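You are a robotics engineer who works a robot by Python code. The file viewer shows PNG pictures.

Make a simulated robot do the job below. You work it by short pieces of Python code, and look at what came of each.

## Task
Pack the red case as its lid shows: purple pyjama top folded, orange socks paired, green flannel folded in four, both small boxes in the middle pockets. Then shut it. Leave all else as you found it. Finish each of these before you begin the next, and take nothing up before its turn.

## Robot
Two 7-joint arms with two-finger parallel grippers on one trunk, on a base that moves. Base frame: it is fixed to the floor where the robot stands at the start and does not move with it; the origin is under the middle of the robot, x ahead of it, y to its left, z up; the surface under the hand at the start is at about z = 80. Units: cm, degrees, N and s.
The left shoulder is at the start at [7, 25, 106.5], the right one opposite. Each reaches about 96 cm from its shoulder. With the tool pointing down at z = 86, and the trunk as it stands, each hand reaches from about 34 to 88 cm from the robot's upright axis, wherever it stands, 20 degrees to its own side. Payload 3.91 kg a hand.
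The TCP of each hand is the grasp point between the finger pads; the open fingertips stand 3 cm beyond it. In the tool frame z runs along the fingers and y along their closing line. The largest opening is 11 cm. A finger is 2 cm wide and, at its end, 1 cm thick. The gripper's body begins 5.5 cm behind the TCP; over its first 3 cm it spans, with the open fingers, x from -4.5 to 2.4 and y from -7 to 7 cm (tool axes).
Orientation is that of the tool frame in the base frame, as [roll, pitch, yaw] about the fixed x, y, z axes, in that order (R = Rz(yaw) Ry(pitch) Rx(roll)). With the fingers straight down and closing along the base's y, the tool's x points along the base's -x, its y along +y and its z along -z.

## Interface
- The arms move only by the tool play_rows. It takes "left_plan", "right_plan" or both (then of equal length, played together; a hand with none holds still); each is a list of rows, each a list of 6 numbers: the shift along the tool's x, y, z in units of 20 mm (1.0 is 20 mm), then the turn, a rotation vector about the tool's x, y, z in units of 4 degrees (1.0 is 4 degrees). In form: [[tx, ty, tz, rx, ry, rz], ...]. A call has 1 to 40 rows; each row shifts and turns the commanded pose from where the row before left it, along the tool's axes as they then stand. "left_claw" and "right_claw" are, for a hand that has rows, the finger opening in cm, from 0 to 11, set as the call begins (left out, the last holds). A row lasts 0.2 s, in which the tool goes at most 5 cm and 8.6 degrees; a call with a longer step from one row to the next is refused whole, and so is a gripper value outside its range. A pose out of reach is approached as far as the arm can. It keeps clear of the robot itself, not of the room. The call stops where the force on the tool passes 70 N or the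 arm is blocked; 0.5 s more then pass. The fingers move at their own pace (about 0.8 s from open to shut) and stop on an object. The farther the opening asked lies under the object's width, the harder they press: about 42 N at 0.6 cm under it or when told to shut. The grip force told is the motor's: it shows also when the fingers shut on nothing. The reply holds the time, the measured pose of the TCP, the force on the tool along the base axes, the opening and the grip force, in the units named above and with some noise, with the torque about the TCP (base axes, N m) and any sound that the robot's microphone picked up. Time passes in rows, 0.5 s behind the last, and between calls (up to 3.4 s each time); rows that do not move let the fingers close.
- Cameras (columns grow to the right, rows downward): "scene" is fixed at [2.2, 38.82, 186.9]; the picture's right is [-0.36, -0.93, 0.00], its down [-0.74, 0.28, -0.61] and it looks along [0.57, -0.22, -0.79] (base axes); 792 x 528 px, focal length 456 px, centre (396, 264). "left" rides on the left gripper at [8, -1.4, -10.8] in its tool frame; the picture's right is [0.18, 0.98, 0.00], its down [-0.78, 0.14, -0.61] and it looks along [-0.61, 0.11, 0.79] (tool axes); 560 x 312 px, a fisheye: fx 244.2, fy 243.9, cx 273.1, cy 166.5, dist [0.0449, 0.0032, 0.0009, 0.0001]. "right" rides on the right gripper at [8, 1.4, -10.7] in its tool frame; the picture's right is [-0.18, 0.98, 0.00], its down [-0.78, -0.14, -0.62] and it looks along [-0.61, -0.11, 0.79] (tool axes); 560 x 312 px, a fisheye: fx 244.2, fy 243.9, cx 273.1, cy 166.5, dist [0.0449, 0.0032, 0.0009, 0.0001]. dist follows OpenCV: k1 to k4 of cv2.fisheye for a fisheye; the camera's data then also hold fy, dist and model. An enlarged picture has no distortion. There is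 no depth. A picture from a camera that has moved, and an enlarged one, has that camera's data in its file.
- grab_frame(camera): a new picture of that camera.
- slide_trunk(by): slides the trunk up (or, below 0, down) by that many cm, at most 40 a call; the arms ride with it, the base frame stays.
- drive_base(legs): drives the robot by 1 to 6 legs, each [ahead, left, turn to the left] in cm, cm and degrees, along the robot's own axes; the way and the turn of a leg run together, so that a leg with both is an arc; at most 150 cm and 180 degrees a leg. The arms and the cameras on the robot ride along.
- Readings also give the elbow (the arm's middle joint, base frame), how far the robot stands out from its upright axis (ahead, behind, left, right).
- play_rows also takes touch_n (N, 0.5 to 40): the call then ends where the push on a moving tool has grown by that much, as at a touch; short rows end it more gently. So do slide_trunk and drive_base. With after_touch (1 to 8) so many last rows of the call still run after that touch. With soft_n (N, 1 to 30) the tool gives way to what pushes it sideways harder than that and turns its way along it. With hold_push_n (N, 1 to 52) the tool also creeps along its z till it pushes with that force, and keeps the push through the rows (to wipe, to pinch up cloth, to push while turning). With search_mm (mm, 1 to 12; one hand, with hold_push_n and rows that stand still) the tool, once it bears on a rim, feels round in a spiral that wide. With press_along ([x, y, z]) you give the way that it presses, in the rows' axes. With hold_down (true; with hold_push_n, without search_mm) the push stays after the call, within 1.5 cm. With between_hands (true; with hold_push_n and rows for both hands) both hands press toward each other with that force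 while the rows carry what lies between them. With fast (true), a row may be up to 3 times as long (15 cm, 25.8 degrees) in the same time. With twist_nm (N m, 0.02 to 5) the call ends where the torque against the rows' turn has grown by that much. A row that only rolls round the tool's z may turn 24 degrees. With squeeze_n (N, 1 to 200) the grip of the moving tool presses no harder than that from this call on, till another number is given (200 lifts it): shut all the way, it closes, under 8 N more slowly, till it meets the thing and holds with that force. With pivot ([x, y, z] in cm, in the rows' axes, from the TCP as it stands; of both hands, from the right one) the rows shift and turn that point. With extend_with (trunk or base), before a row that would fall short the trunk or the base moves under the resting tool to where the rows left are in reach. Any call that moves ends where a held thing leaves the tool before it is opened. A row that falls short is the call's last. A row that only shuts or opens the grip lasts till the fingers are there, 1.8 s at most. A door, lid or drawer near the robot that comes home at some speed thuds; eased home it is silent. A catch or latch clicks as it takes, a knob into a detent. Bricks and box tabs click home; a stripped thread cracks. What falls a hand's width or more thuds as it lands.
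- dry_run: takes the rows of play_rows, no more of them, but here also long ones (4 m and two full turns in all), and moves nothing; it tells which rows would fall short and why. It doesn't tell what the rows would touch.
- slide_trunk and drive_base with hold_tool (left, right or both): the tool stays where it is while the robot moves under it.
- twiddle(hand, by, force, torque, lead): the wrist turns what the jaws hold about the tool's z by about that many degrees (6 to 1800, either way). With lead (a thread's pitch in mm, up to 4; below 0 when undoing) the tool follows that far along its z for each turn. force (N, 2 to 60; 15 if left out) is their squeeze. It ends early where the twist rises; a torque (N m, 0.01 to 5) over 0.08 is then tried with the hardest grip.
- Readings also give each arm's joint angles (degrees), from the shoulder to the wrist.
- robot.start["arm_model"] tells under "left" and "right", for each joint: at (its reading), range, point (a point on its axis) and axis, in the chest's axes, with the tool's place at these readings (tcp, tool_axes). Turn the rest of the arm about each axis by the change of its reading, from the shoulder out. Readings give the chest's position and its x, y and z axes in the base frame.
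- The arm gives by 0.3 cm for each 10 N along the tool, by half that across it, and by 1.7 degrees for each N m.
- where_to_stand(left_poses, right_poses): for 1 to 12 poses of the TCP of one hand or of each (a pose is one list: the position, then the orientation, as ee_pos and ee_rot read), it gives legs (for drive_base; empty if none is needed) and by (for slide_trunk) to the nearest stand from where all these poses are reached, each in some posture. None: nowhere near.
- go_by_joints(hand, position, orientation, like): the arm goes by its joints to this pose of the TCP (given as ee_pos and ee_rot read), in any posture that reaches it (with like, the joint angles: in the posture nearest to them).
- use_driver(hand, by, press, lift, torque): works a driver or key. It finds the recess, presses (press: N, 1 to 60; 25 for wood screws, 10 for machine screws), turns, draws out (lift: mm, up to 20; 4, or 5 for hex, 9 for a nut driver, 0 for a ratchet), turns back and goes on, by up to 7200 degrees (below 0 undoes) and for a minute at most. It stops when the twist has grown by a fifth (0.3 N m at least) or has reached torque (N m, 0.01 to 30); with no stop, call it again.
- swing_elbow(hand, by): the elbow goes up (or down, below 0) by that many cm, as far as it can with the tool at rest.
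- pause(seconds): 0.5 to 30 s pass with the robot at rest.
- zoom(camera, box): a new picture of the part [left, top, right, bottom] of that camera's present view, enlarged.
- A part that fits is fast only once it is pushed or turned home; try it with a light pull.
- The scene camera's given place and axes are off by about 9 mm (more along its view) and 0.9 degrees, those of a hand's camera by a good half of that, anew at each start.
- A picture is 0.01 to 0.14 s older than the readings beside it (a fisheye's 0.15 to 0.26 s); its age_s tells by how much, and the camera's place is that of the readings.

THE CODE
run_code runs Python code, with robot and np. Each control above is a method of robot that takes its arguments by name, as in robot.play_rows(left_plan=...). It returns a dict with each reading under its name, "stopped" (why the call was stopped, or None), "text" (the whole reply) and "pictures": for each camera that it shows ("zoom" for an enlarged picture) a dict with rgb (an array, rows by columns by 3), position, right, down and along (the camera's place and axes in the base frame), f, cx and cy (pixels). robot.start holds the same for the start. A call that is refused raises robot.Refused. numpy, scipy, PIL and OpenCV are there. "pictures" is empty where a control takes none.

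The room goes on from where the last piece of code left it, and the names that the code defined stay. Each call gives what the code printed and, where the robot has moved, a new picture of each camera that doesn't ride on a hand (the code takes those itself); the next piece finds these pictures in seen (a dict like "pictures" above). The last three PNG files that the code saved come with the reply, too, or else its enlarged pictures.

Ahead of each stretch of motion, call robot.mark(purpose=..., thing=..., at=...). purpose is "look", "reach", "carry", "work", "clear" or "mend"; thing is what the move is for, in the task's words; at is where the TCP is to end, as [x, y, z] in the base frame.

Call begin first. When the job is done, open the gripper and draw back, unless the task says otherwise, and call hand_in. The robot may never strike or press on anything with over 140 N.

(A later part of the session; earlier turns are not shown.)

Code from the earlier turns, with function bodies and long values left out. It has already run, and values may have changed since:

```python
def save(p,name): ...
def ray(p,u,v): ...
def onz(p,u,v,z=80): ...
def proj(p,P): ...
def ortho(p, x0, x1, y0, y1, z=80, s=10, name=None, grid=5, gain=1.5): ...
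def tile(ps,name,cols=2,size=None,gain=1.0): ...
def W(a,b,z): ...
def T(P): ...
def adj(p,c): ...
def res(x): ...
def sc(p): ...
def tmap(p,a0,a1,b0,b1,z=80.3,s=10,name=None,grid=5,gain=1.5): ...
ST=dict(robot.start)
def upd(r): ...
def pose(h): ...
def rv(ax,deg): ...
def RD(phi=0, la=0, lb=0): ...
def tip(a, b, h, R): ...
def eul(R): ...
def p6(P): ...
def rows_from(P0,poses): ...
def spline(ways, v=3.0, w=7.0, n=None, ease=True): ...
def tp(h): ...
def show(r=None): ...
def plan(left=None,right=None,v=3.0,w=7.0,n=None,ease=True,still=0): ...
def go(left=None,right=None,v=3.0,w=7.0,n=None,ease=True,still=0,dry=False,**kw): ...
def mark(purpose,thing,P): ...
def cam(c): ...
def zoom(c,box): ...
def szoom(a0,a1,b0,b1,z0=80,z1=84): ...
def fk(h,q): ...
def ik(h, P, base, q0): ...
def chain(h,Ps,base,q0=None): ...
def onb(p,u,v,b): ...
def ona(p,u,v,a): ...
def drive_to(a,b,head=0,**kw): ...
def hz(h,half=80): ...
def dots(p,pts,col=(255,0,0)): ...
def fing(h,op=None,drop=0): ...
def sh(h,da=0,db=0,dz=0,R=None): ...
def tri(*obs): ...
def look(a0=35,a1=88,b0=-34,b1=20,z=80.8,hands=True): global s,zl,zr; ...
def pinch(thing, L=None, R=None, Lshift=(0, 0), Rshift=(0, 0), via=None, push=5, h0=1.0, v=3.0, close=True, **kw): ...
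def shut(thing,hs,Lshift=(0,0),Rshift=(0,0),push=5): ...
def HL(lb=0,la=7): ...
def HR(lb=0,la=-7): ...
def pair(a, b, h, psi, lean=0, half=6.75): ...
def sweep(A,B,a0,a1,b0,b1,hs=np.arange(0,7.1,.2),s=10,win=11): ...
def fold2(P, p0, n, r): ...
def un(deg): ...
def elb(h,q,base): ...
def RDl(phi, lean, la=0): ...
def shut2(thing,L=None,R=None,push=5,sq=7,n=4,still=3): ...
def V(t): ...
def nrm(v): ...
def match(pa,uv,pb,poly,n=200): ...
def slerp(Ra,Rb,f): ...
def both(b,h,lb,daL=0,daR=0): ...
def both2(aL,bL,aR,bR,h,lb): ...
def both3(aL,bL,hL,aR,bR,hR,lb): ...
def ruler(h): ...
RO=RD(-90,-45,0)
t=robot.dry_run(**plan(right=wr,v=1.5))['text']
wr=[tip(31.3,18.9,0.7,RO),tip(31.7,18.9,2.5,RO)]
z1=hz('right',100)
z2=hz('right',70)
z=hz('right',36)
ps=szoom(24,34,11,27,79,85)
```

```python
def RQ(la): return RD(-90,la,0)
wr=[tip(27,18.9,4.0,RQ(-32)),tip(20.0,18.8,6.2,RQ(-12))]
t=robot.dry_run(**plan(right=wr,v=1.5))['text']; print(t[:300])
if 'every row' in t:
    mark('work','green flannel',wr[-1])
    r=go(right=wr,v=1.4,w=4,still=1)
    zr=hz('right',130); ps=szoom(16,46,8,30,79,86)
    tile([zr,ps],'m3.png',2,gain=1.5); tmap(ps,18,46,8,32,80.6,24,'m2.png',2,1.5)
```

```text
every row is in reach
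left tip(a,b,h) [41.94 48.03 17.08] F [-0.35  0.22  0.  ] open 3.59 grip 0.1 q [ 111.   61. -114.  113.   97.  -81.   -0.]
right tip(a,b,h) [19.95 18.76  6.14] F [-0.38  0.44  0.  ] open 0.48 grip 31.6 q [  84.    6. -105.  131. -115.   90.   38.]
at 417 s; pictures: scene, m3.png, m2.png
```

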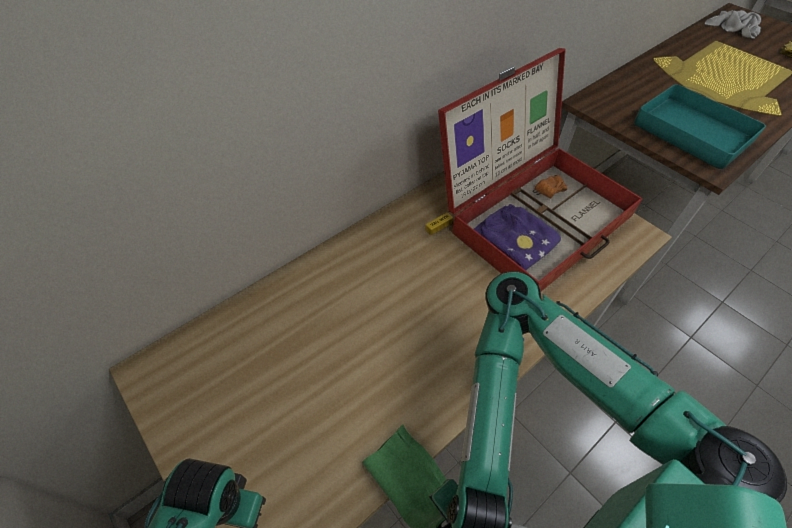

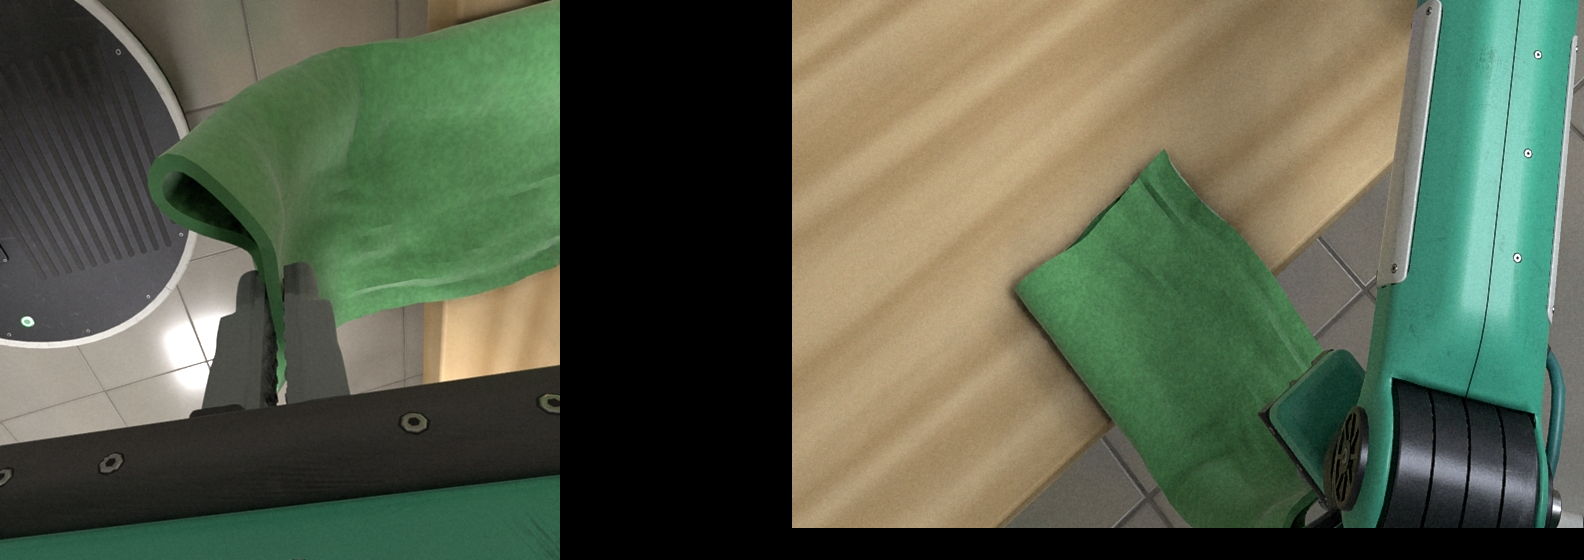

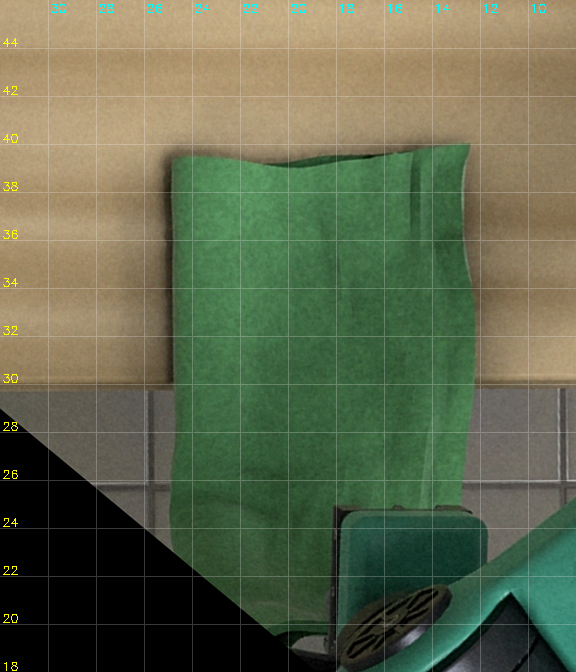

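```python
def RQ(la,ph=-90): return RD(ph,la,0)
w0=[tip(19.0,18.8,6.3,RQ(-10))]
wr=[tip(21.5,18.8,9.0,RQ(-6)),tip(27,18.8,10.6,RQ(0,-89)),tip(32.5,18.8,9.0,RQ(8,-87)),tip(35.7,18.8,5.2,RQ(14,-86))]
t=robot.dry_run(**plan(right=w0+wr,v=1.7))['text']; print(t[:300])
if 'every row' in t:
    mark('work','green flannel',wr[-1])
    r=go(right=w0+wr,v=1.6,still=1)
    zr=hz('right',130); ps=szoom(24,44,8,30,79,86)
    tile([zr,ps],'m3.png',2,gain=1.5); tmap(ps,18,46,8,32,80.6,24,'m2.png',2,1.5); tmap(zr,22,46,8,32,80.6,24,'m1.png',2,1.5)
```

```text
every row is in reach
left tip(a,b,h) [41.93 48.02 17.09] F [-0.35  0.22  0.1 ] open 3.59 grip 0.1 q [ 111.   61. -114.  113.   97.  -81.   -0.]
right tip(a,b,h) [35.7  18.78  5.24] F [-0.7   0.13  0.2 ] open 0.48 grip 31.8 q [ 80.  14. -95.  98. -87.  85. -12.]
at 420 s; pictures: scene, m3.png, m2.png, m1.png
```

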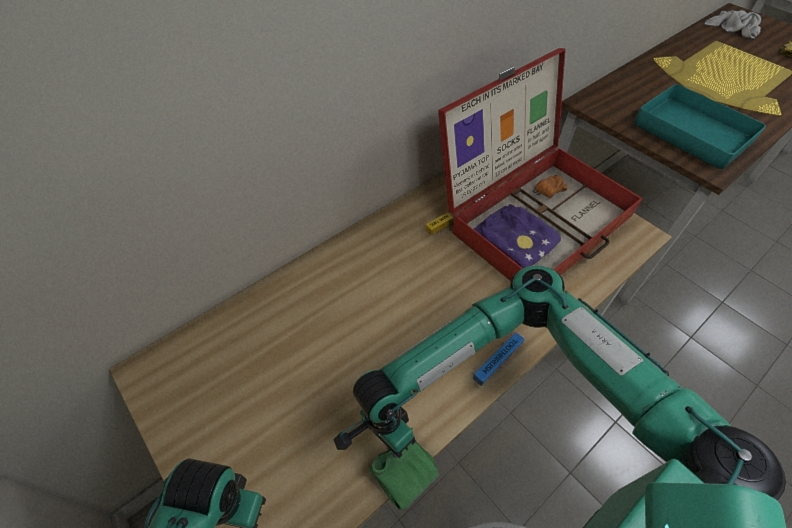

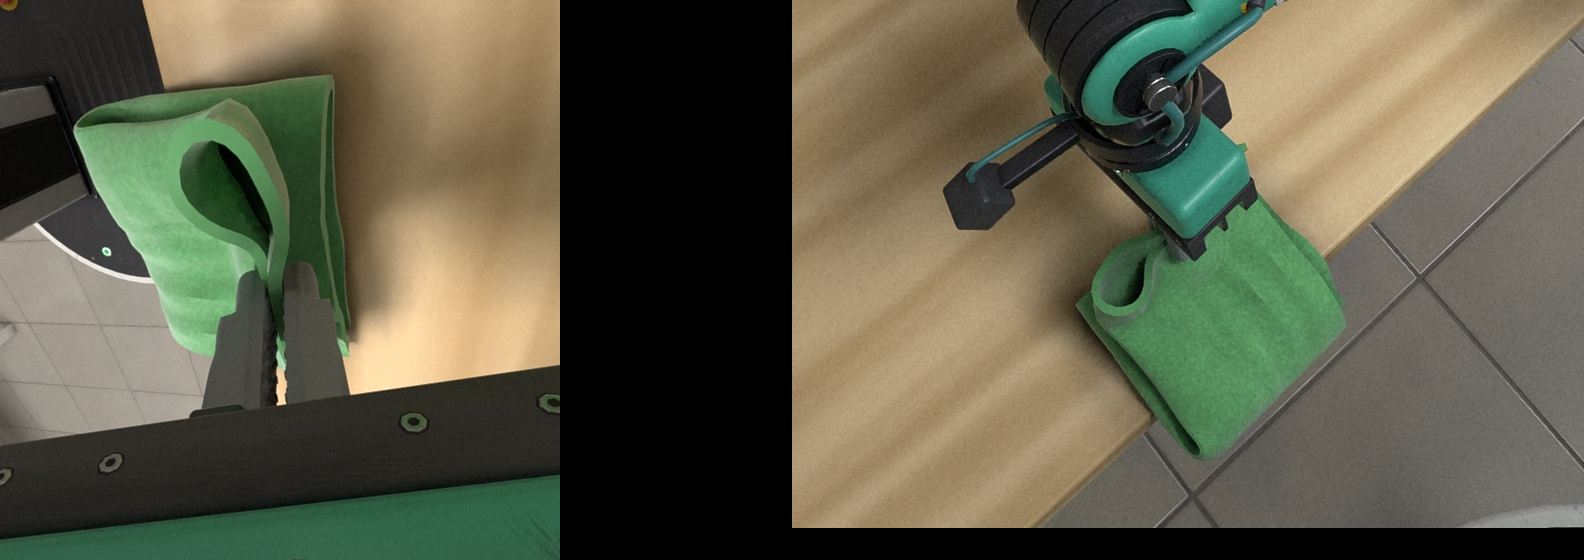

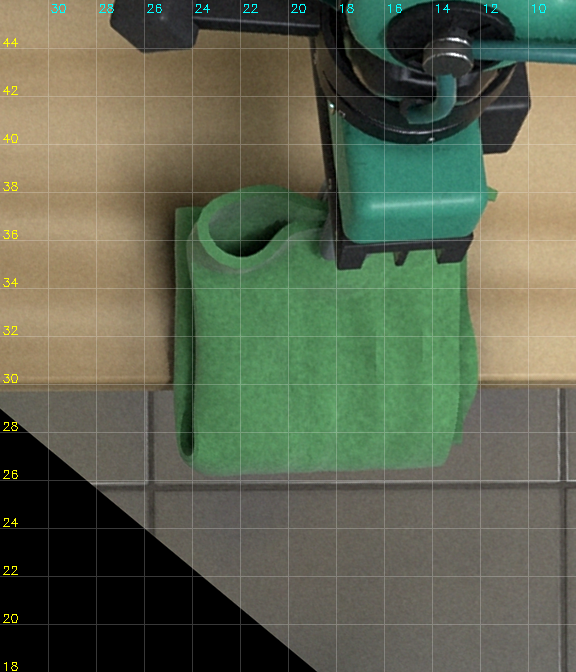

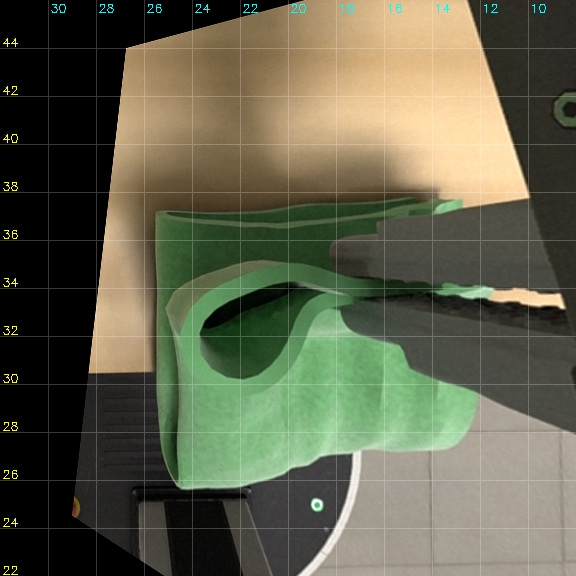

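```python
mark('work','green flannel',tip(36.4,18.8,1.6,RQ(18,-87)))
r=go(right=[tip(35.2,18.8,3.2,RQ(17,-87)),tip(35.2,18.8,2.1,RQ(18,-87))],v=1.0)
z1=hz('right',130)
r=upd(robot.play_rows(right_plan=[[0.]*6]*4,hold_push_n=3)); show(r)
r=go(right=[sh('right',1.2,0,0)],n=4,hold_push_n=3)
zr=hz('right',130); ps=szoom(24,44,8,30,79,86)
tile([z1,zr],'m3.png',2,gain=1.5); tmap(ps,22,46,8,32,80.6,24,'m2.png',2,1.5); tmap(zr,22,46,8,32,80.6,24,'m1.png',2,1.5)
```

```text
left tip(a,b,h) [41.93 48.01 17.09] F [-0.28  0.1   0.2 ] open 3.59 grip 0.1 q [ 111.   61. -114.  113.   97.  -81.   -0.]
right tip(a,b,h) [35.23 18.82  2.04] F [-1.04  0.03  0.4 ] open 0.48 grip 31.3 q [ 77.  14. -96.  93. -86.  85. -14.]
left tip(a,b,h) [41.93 48.01 17.09] F [-0.35  0.22  0.  ] open 3.59 grip 0.0 q [ 111.   61. -114.  113.   97.  -81.   -0.]
right tip(a,b,h) [35.14 18.81  1.81] F [-0.09  0.03  2.1 ] open 0.48 grip 31.2 q [ 76.  14. -96.  93. -86.  85. -14.]
left tip(a,b,h) [41.91 48.02 17.09] F [-0.35  0.22  0.2 ] open 3.59 grip 0.0 q [ 111.   61. -114.  113.   97.  -81.   -0.]
right tip(a,b,h) [36.17 18.78  1.64] F [-2.21  0.32  4.2 ] open 0.48 grip 31.8 q [ 76.  13. -96.  92. -86.  85. -15.]
at 424 s; pictures: scene, m3.png, m2.png, m1.png
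```

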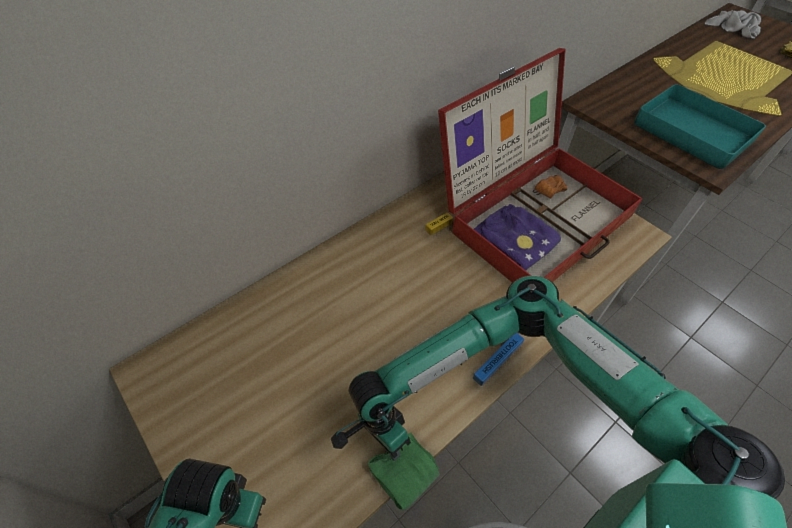

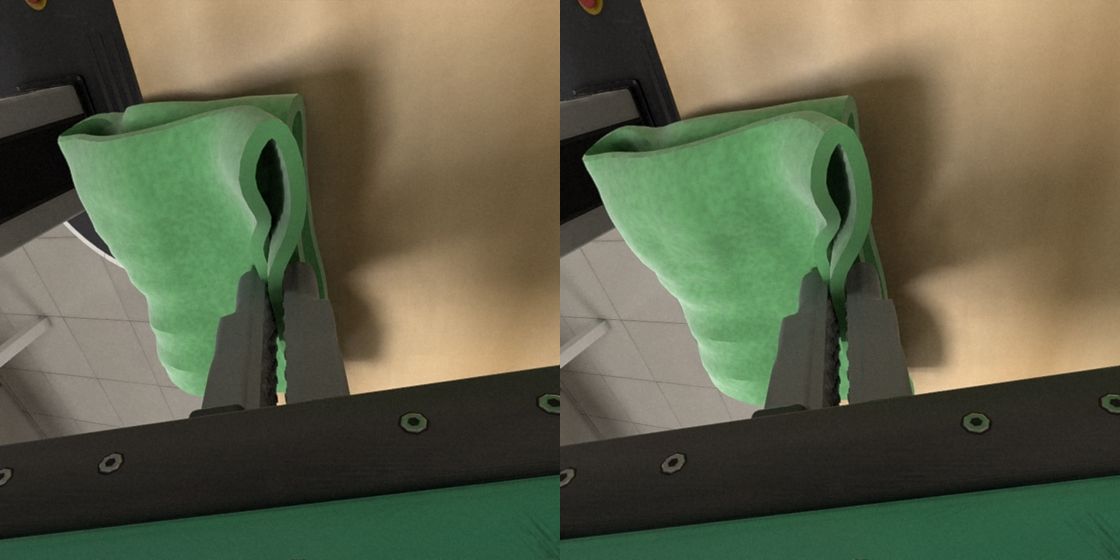

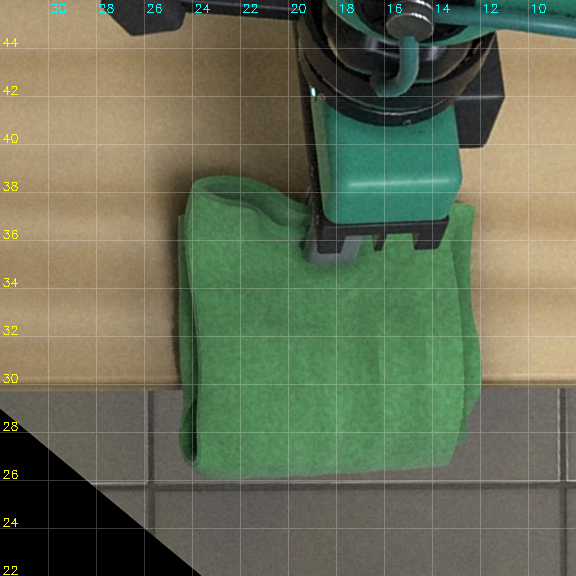

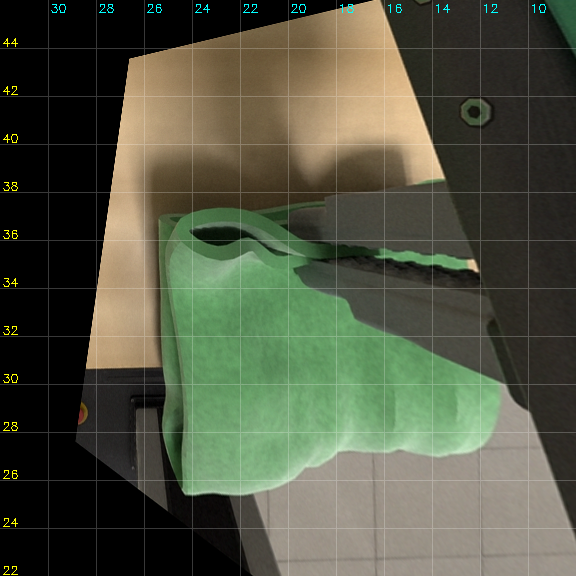

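```python
mark('clear','green flannel',tip(39,18.8,2.8,RQ(8,-88)))
r=go(right=[tip(36.7,18.8,2.3,RQ(15,-87)),tip(39.0,18.8,2.7,RQ(6,-88))],n=7,right_claw=4.0,squeeze_n=200,still=1)
zr=hz('right',130); ps=szoom(24,44,8,30,79,86)
tile([zr,ps],'m3.png',2,gain=1.5); tmap(ps,22,46,8,32,81,24,'m2.png',2,1.5)
```

```text
left tip(a,b,h) [41.93 48.02 17.08] F [-0.28  0.1   0.3 ] open 3.59 grip 0.0 q [ 111.   61. -114.  113.   97.  -81.   -0.]
right tip(a,b,h) [39.07 18.79  2.6 ] F [-0.7   0.13  0.4 ] open 3.98 grip 0.0 q [ 80.  14. -98.  96. -95.  82. -10.]
at 426 s; pictures: scene, m3.png, m2.png
```

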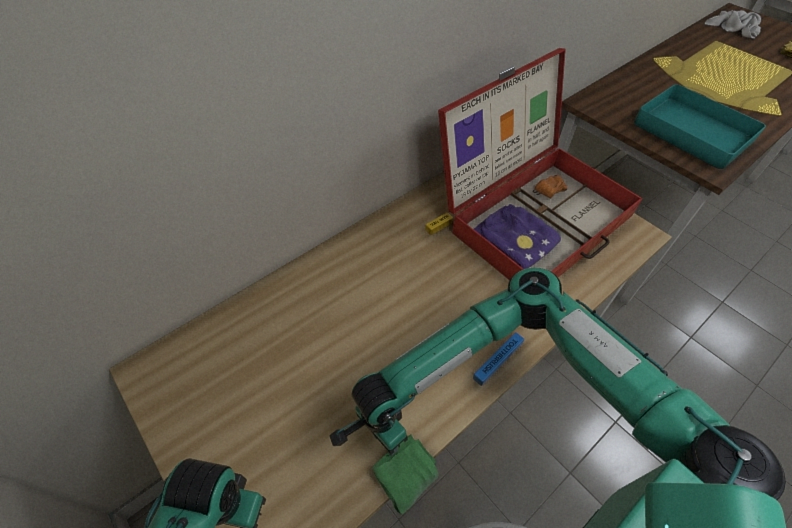

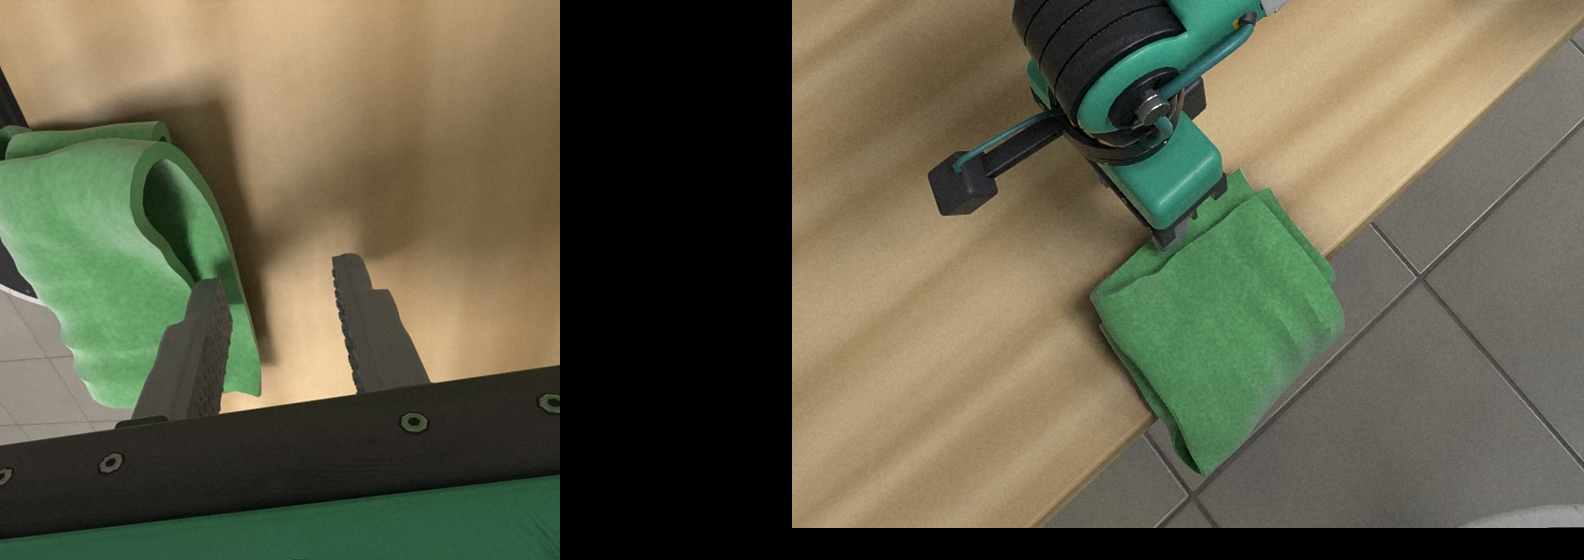

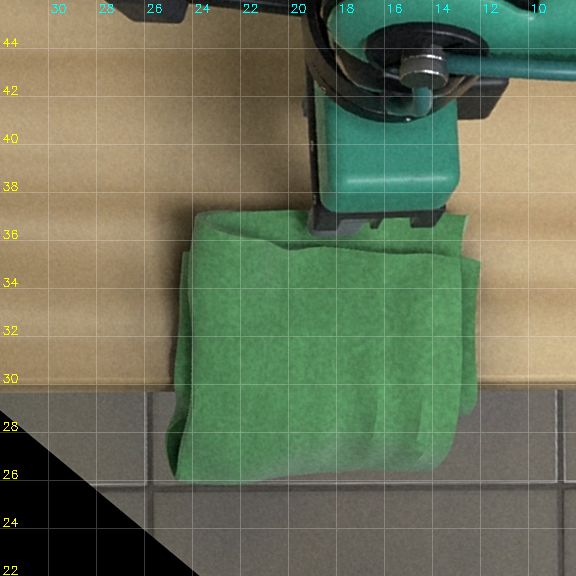

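```python
RV=RQ(0,-90)
mark('mend','green flannel',tip(36.3,18.6,1.4,RV))
r=go(right=[tip(37.6,18.7,4.6,RQ(3,-89)),tip(33.6,18.6,4.6,RV),tip(32.9,18.6,2.2,RV)],v=2.2,right_claw=1.6)
r=upd(robot.play_rows(right_plan=[[0.]*6]*4,hold_push_n=4)); show(r)
z1=hz('right',130)
r=go(right=[sh('right',3.5,0,0)],n=7,hold_push_n=4)
zr=hz('right',130); ps=szoom(24,44,8,30,79,86)
tile([z1,zr],'m3.png',2,gain=1.5); tmap(ps,22,46,8,32,81,24,'m2.png',2,1.5)
```

```text
left tip(a,b,h) [41.94 48.01 17.08] F [-0.22  0.29  0.1 ] open 3.59 grip 0.1 q [ 111.   61. -114.  113.   97.  -81.   -0.]
right tip(a,b,h) [32.87 18.66  2.17] F [-0.35 -0.09  0.9 ] open 1.58 grip 0.0 q [  79.   15. -100.  109. -105.   81.    6.]
left tip(a,b,h) [41.92 48.03 17.09] F [-0.38  0.13 -0.1 ] open 3.59 grip 0.1 q [ 111.   61. -114.  113.   97.  -81.   -0.]
right tip(a,b,h) [32.9  18.62  2.  ] F [-0.44  0.57  2.  ] open 1.58 grip 0.2 q [  79.   15. -100.  109. -105.   81.    6.]
left tip(a,b,h) [41.92 48.02 17.09] F [-0.25  0.19  0.  ] open 3.59 grip 0.1 q [ 111.   61. -114.  113.   97.  -81.   -0.]
right tip(a,b,h) [36.37 18.67  1.86] F [-1.67  0.35  3.1 ] open 1.56 grip 0.1 q [  79.   15. -100.  104. -103.   81.    1.]
at 431 s; pictures: scene, m3.png, m2.png
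```

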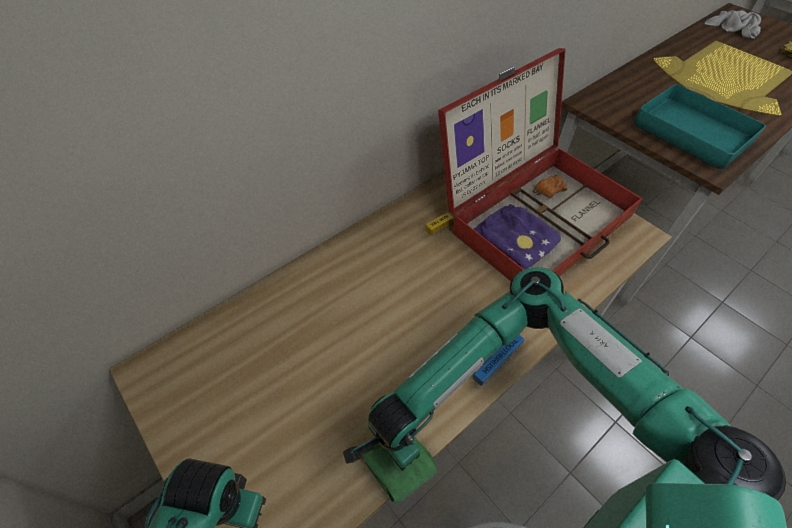

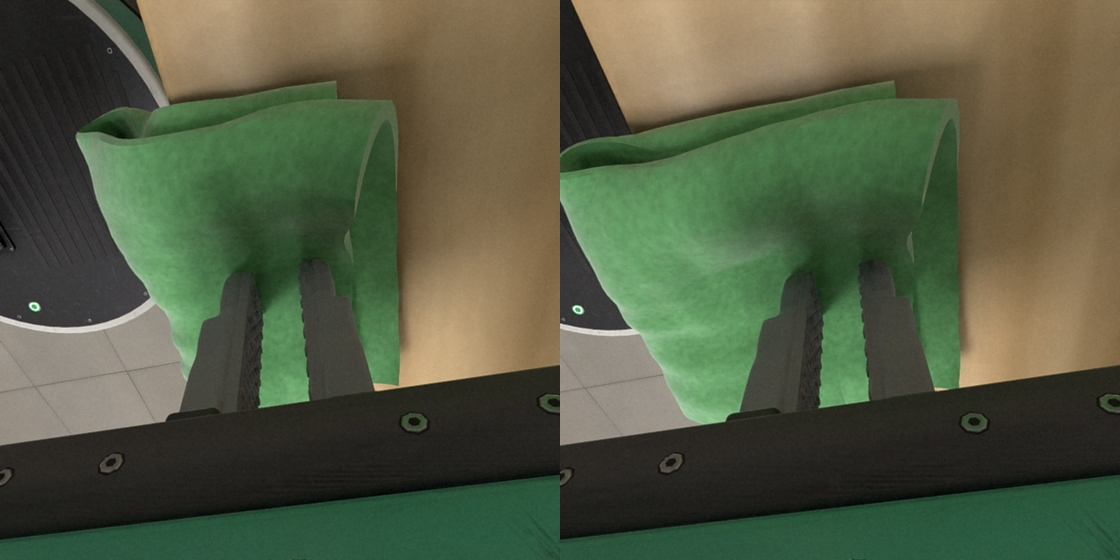

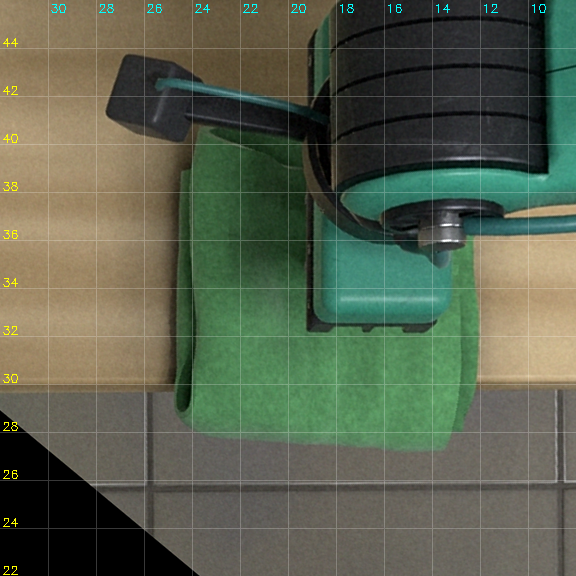

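```python
r=go(right=[sh('right',-0.7,0,0)],n=3,hold_push_n=3)
w0=[tip(35.5,18.6,5.5,RV)]
wr=[tip(32,18.6,8.0,RQ(-25)),tip(29.2,18.6,5.5,RO)]
wr2=[tip(29.2,18.6,1.5,RO),tip(29.9,18.6,-0.35,RO),tip(32.6,18.6,-0.35,RO)]
t=robot.dry_run(**plan(right=w0+wr+wr2,v=2))['text']; print(t[:300])
if 'every row' in t:
    mark('reach','green flannel',wr[-1])
    r=go(right=w0,v=2,ease=False)
    r=go(right=wr,v=2.5,right_claw=9.6,still=1)
    zr=hz('right',130); ps=szoom(24,44,8,30,79,86)
    tile([zr,ps],'m3.png',2,gain=1.5); tmap(ps,22,46,8,32,81,24,'m2.png',2,1.5)
```

```text
left tip(a,b,h) [41.92 48.02 17.09] F [-0.28  0.1   0.1 ] open 3.59 grip 0.1 q [ 111.   61. -114.  113.   97.  -81.   -0.]
right tip(a,b,h) [35.77 18.62  1.87] F [0.38 0.19 2.7 ] open 1.56 grip 0.1 q [  79.   15. -100.  105. -104.   81.    2.]
every row is in reach
left tip(a,b,h) [41.93 48.02 17.09] F [-0.32  0.32  0.1 ] open 3.59 grip 0.0 q [ 111.   61. -114.  113.   97.  -81.   -0.]
right tip(a,b,h) [35.38 18.58  5.45] F [-0.16  0.47  0.4 ] open 1.58 grip 0.0 q [  82.   15.  -97.  107. -100.   83.    2.]
left tip(a,b,h) [41.93 48.04 17.07] F [-0.28  0.41  0.4 ] open 3.59 grip 0.2 q [ 111.   61. -114.  113.   97.  -81.   -0.]
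right tip(a,b,h) [29.24 18.69  5.46] F [-0.76  0.26  0.2 ] open 9.57 grip 0.1 q [  88.   -2. -121.  129. -143.  102.   48.]
at 435 s; pictures: scene, m3.png, m2.png
```

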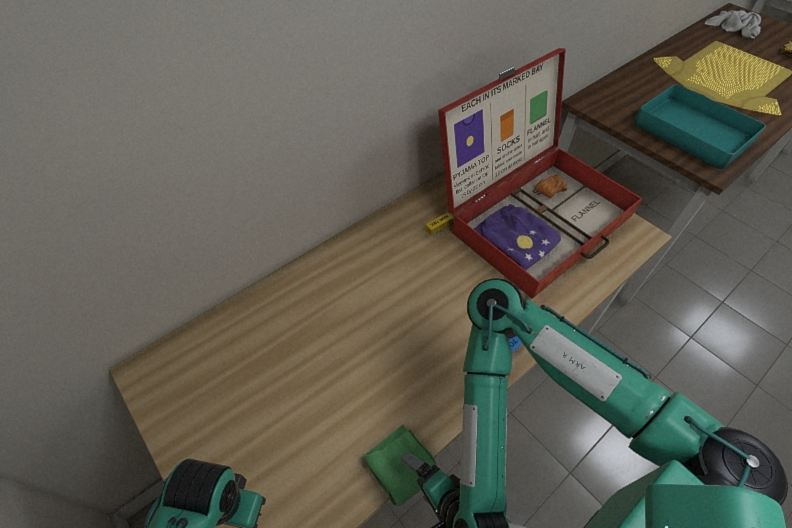

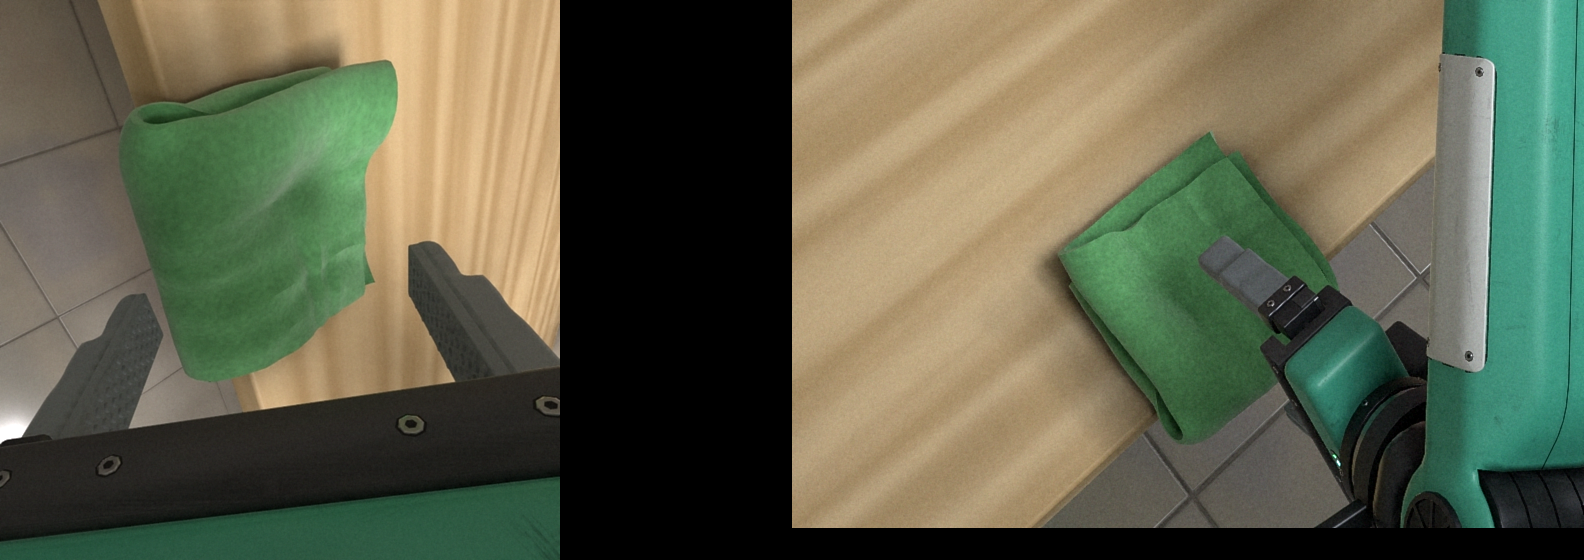

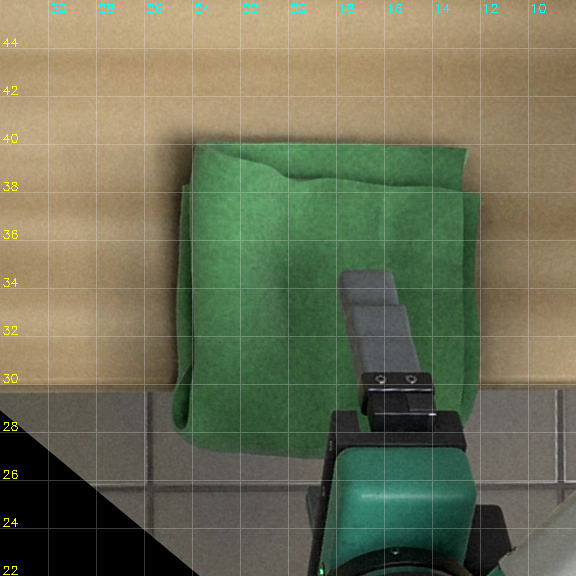

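```python
wr2=[tip(29.2,18.4,1.5,RO),tip(29.8,18.4,-0.3,RO),tip(32.6,18.4,-0.3,RO)]
mark('reach','green flannel',wr2[-1])
r=go(right=wr2,v=1.4)
zr=hz('right',130); tile([zr],'m3.png',1,gain=1.5)
```

```text
left tip(a,b,h) [41.93 48.02 17.08] F [-0.25  0.19  0.  ] open 3.59 grip 0.1 q [ 111.   61. -114.  113.   97.  -81.   -0.]
right tip(a,b,h) [32.58 18.36 -0.37] F [-0.79  0.16  0.4 ] open 9.57 grip 0.0 q [  84.    0. -126.  121. -150.   94.   46.]
at 437 s; pictures: scene, m3.png
```

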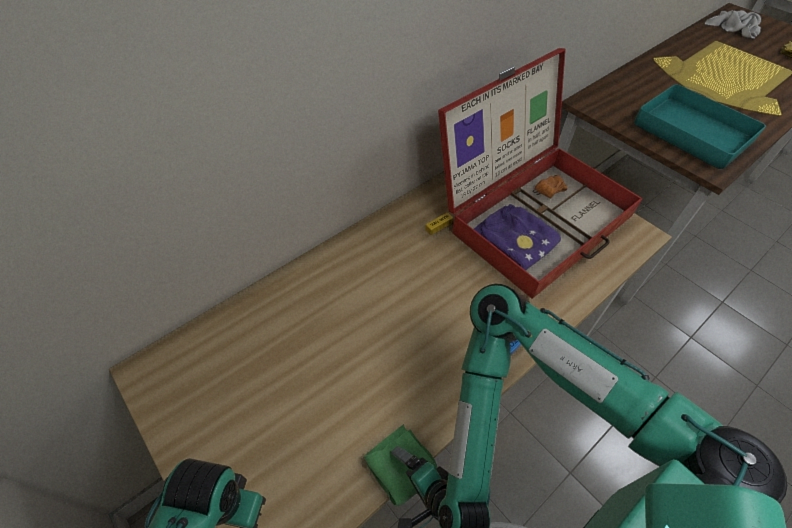

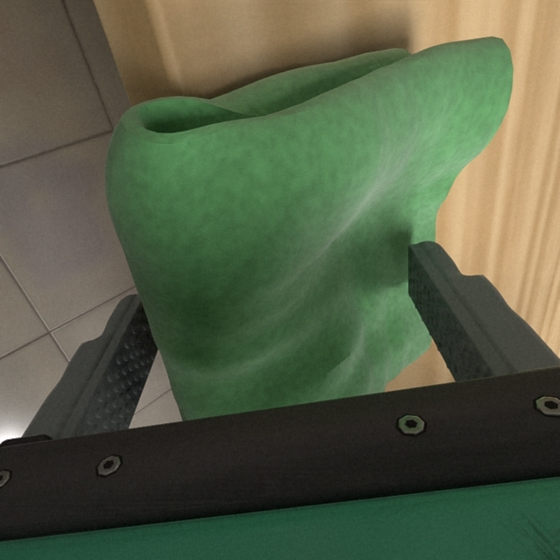

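```python
mark('work','green flannel',tip(30.4,18.4,1.5,RO))
r=go(right=[tip(32.7,18.4,3.5,RO)],v=1.2)
z1=hz('right',130)
r=go(right=[tip(31.2,18.4,2.1,RO)],n=3,ease=False,right_claw=5.2)
r=go(right=[tip(30.3,18.4,1.4,RO)],n=4,still=4,right_claw=0,squeeze_n=30)
z2=hz('right',90); ps=szoom(24,44,8,30,79,86)
tile([z1,z2],'m3.png',2,gain=1.5); tile([ps],'m2.png',1,gain=1.5)
```

```text
left tip(a,b,h) [41.94 48.01 17.09] F [-0.35  0.22 -0.2 ] open 3.59 grip 0.0 q [ 111.   61. -114.  113.   97.  -81.   -0.]
right tip(a,b,h) [32.67 18.41  3.43] F [-0.66  0.22  0.1 ] open 9.57 grip 0.1 q [  88.    1. -123.  124. -145.   95.   45.]
left tip(a,b,h) [41.93 48.02 17.09] F [-0.51  0.06 -0.1 ] open 3.59 grip 0.0 q [ 111.   61. -114.  113.   97.  -81.   -0.]
right tip(a,b,h) [31.23 18.35  2.17] F [-0.41  0.35  0.3 ] open 5.24 grip 0.0 q [  86.   -0. -124.  124. -146.   97.   47.]
left tip(a,b,h) [41.92 48.02 17.09] F [-0.38  0.13 -0.2 ] open 3.59 grip 0.1 q [ 111.   61. -114.  113.   97.  -81.   -0.]
right tip(a,b,h) [30.32 18.43  1.43] F [-0.35  0.22  3.3 ] open 1.08 grip 25.4 q [  85.   -2. -125.  124. -147.   98.   48.]
at 442 s; pictures: scene, m3.png, m2.png
```

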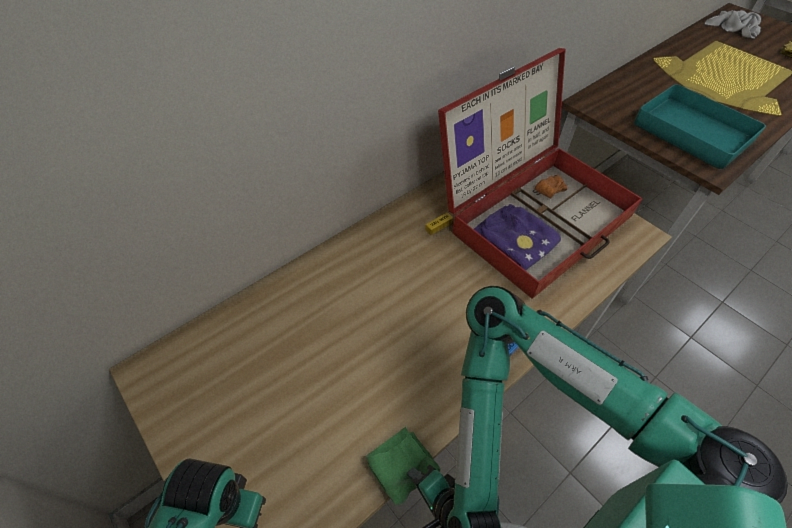

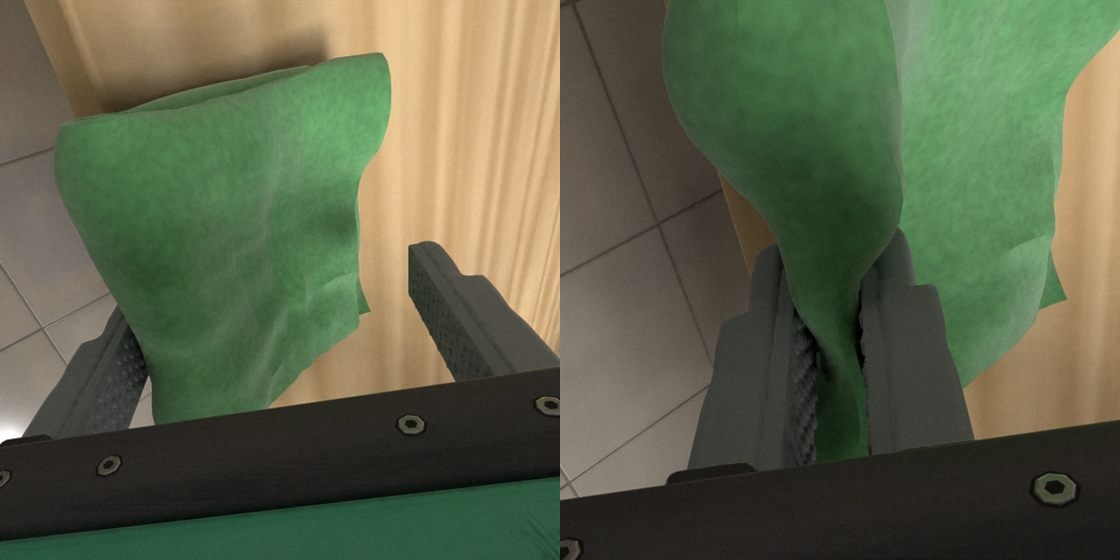

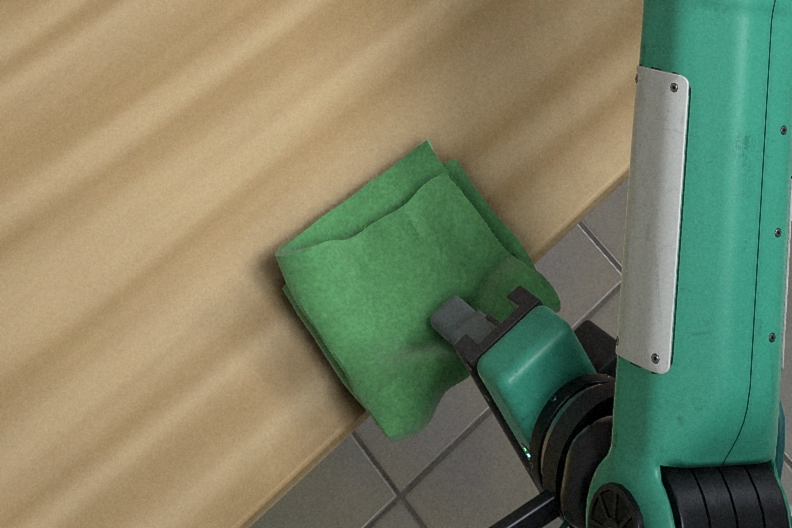

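```python
FA=RD(0,0,-15)
wr=[tip(32,18.2,7.5,RD(-88,-35,0)),tip(35.5,13,16,RD(-60,-15,-5)),tip(38.7,-8,21.5,FA)]
t=robot.dry_run(**plan(right=wr,v=2.6))['text']; print(t[:300])
if 'every row' in t:
    mark('carry','green flannel',tip(53,-81.3,1.8,FA))
    r=go(right=wr,v=2.6,still=1)
    zr=zoom('right',[170,0,370,190]); ps=szoom(30,47,-16,0,88,104)
    tile([zr,ps],'m3.png',2,gain=1.6)
```

```text
every row is in reach
left tip(a,b,h) [41.92 47.9  17.11] F [-0.35  0.22  0.  ] open 3.59 grip 0.0 q [ 111.   61. -114.  113.   97.  -81.   -0.]
right tip(a,b,h) [38.88 -8.04 21.38] F [-0.47  0.16 -0.4 ] open 0.99 grip 25.8 q [ 106.   61. -102.  118.  -73.   76. -125.]
at 446 s; pictures: scene, m3.png
```

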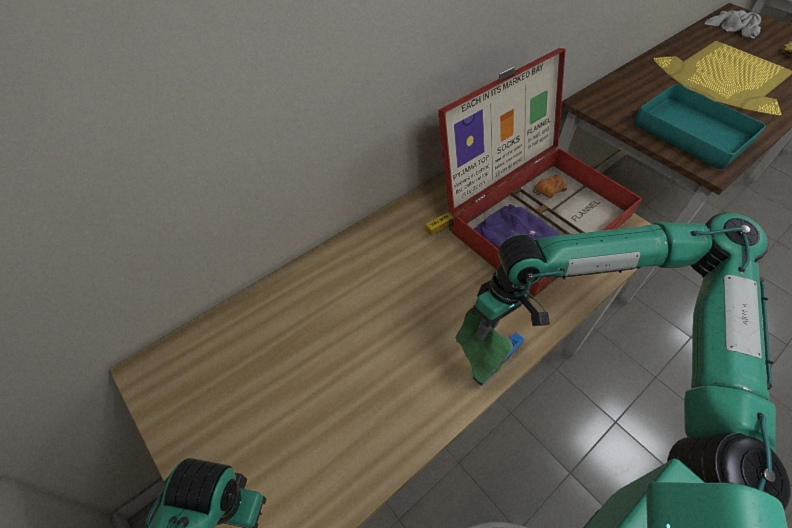

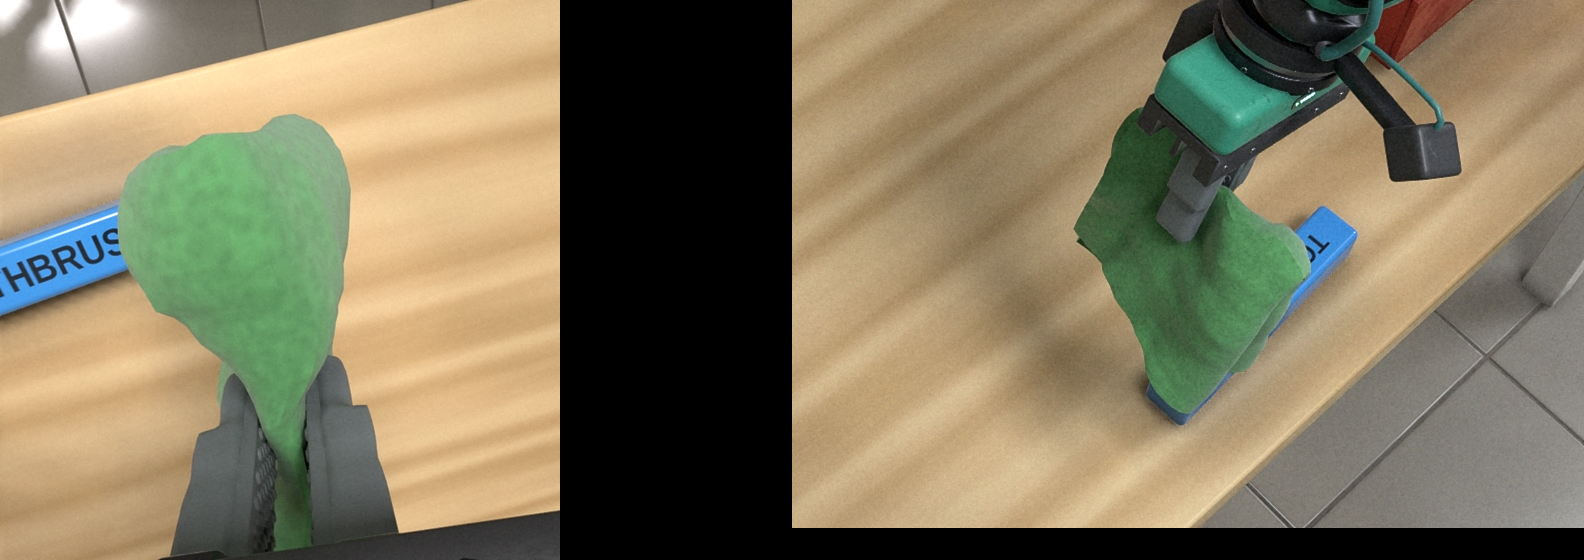

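```python
print(T(np.array(ST['right_elbow'])))
r=drive_to(3.4,-22.35); show(r); print(T([*ST['robot x, y, heading'][:2],0]),ST['robot x, y, heading'],ST['chest position'])
pR=cam('right'); ps=szoom(42,78,-90,-40,80,88)
tile([pR,ps],'m3.png',2,gain=1.4)
tmap(zoom('right',[20,0,300,200]),40,78,-92,-56,80.5+2,20,'m1.png',2,1.5)
```

```text
[ 16.59 -43.55 123.78]
left tip(a,b,h) [55.97  9.63 17.12] F [-0.16  0.16 -0.2 ] open 3.59 grip 0.0 q [ 111.   61. -114.  113.   97.  -81.   -0.]
right tip(a,b,h) [ 53.1  -46.36  21.39] F [-0.35  0.22 -0.2 ] open 0.99 grip 25.7 q [ 108.   61. -104.  118.  -73.   75. -125.]
[  3.3  -22.71   0.  ] [10.37, -20.47, 18.9] [10.81, -20.66, 118.18]
at 450 s; pictures: scene, m3.png, m1.png
```

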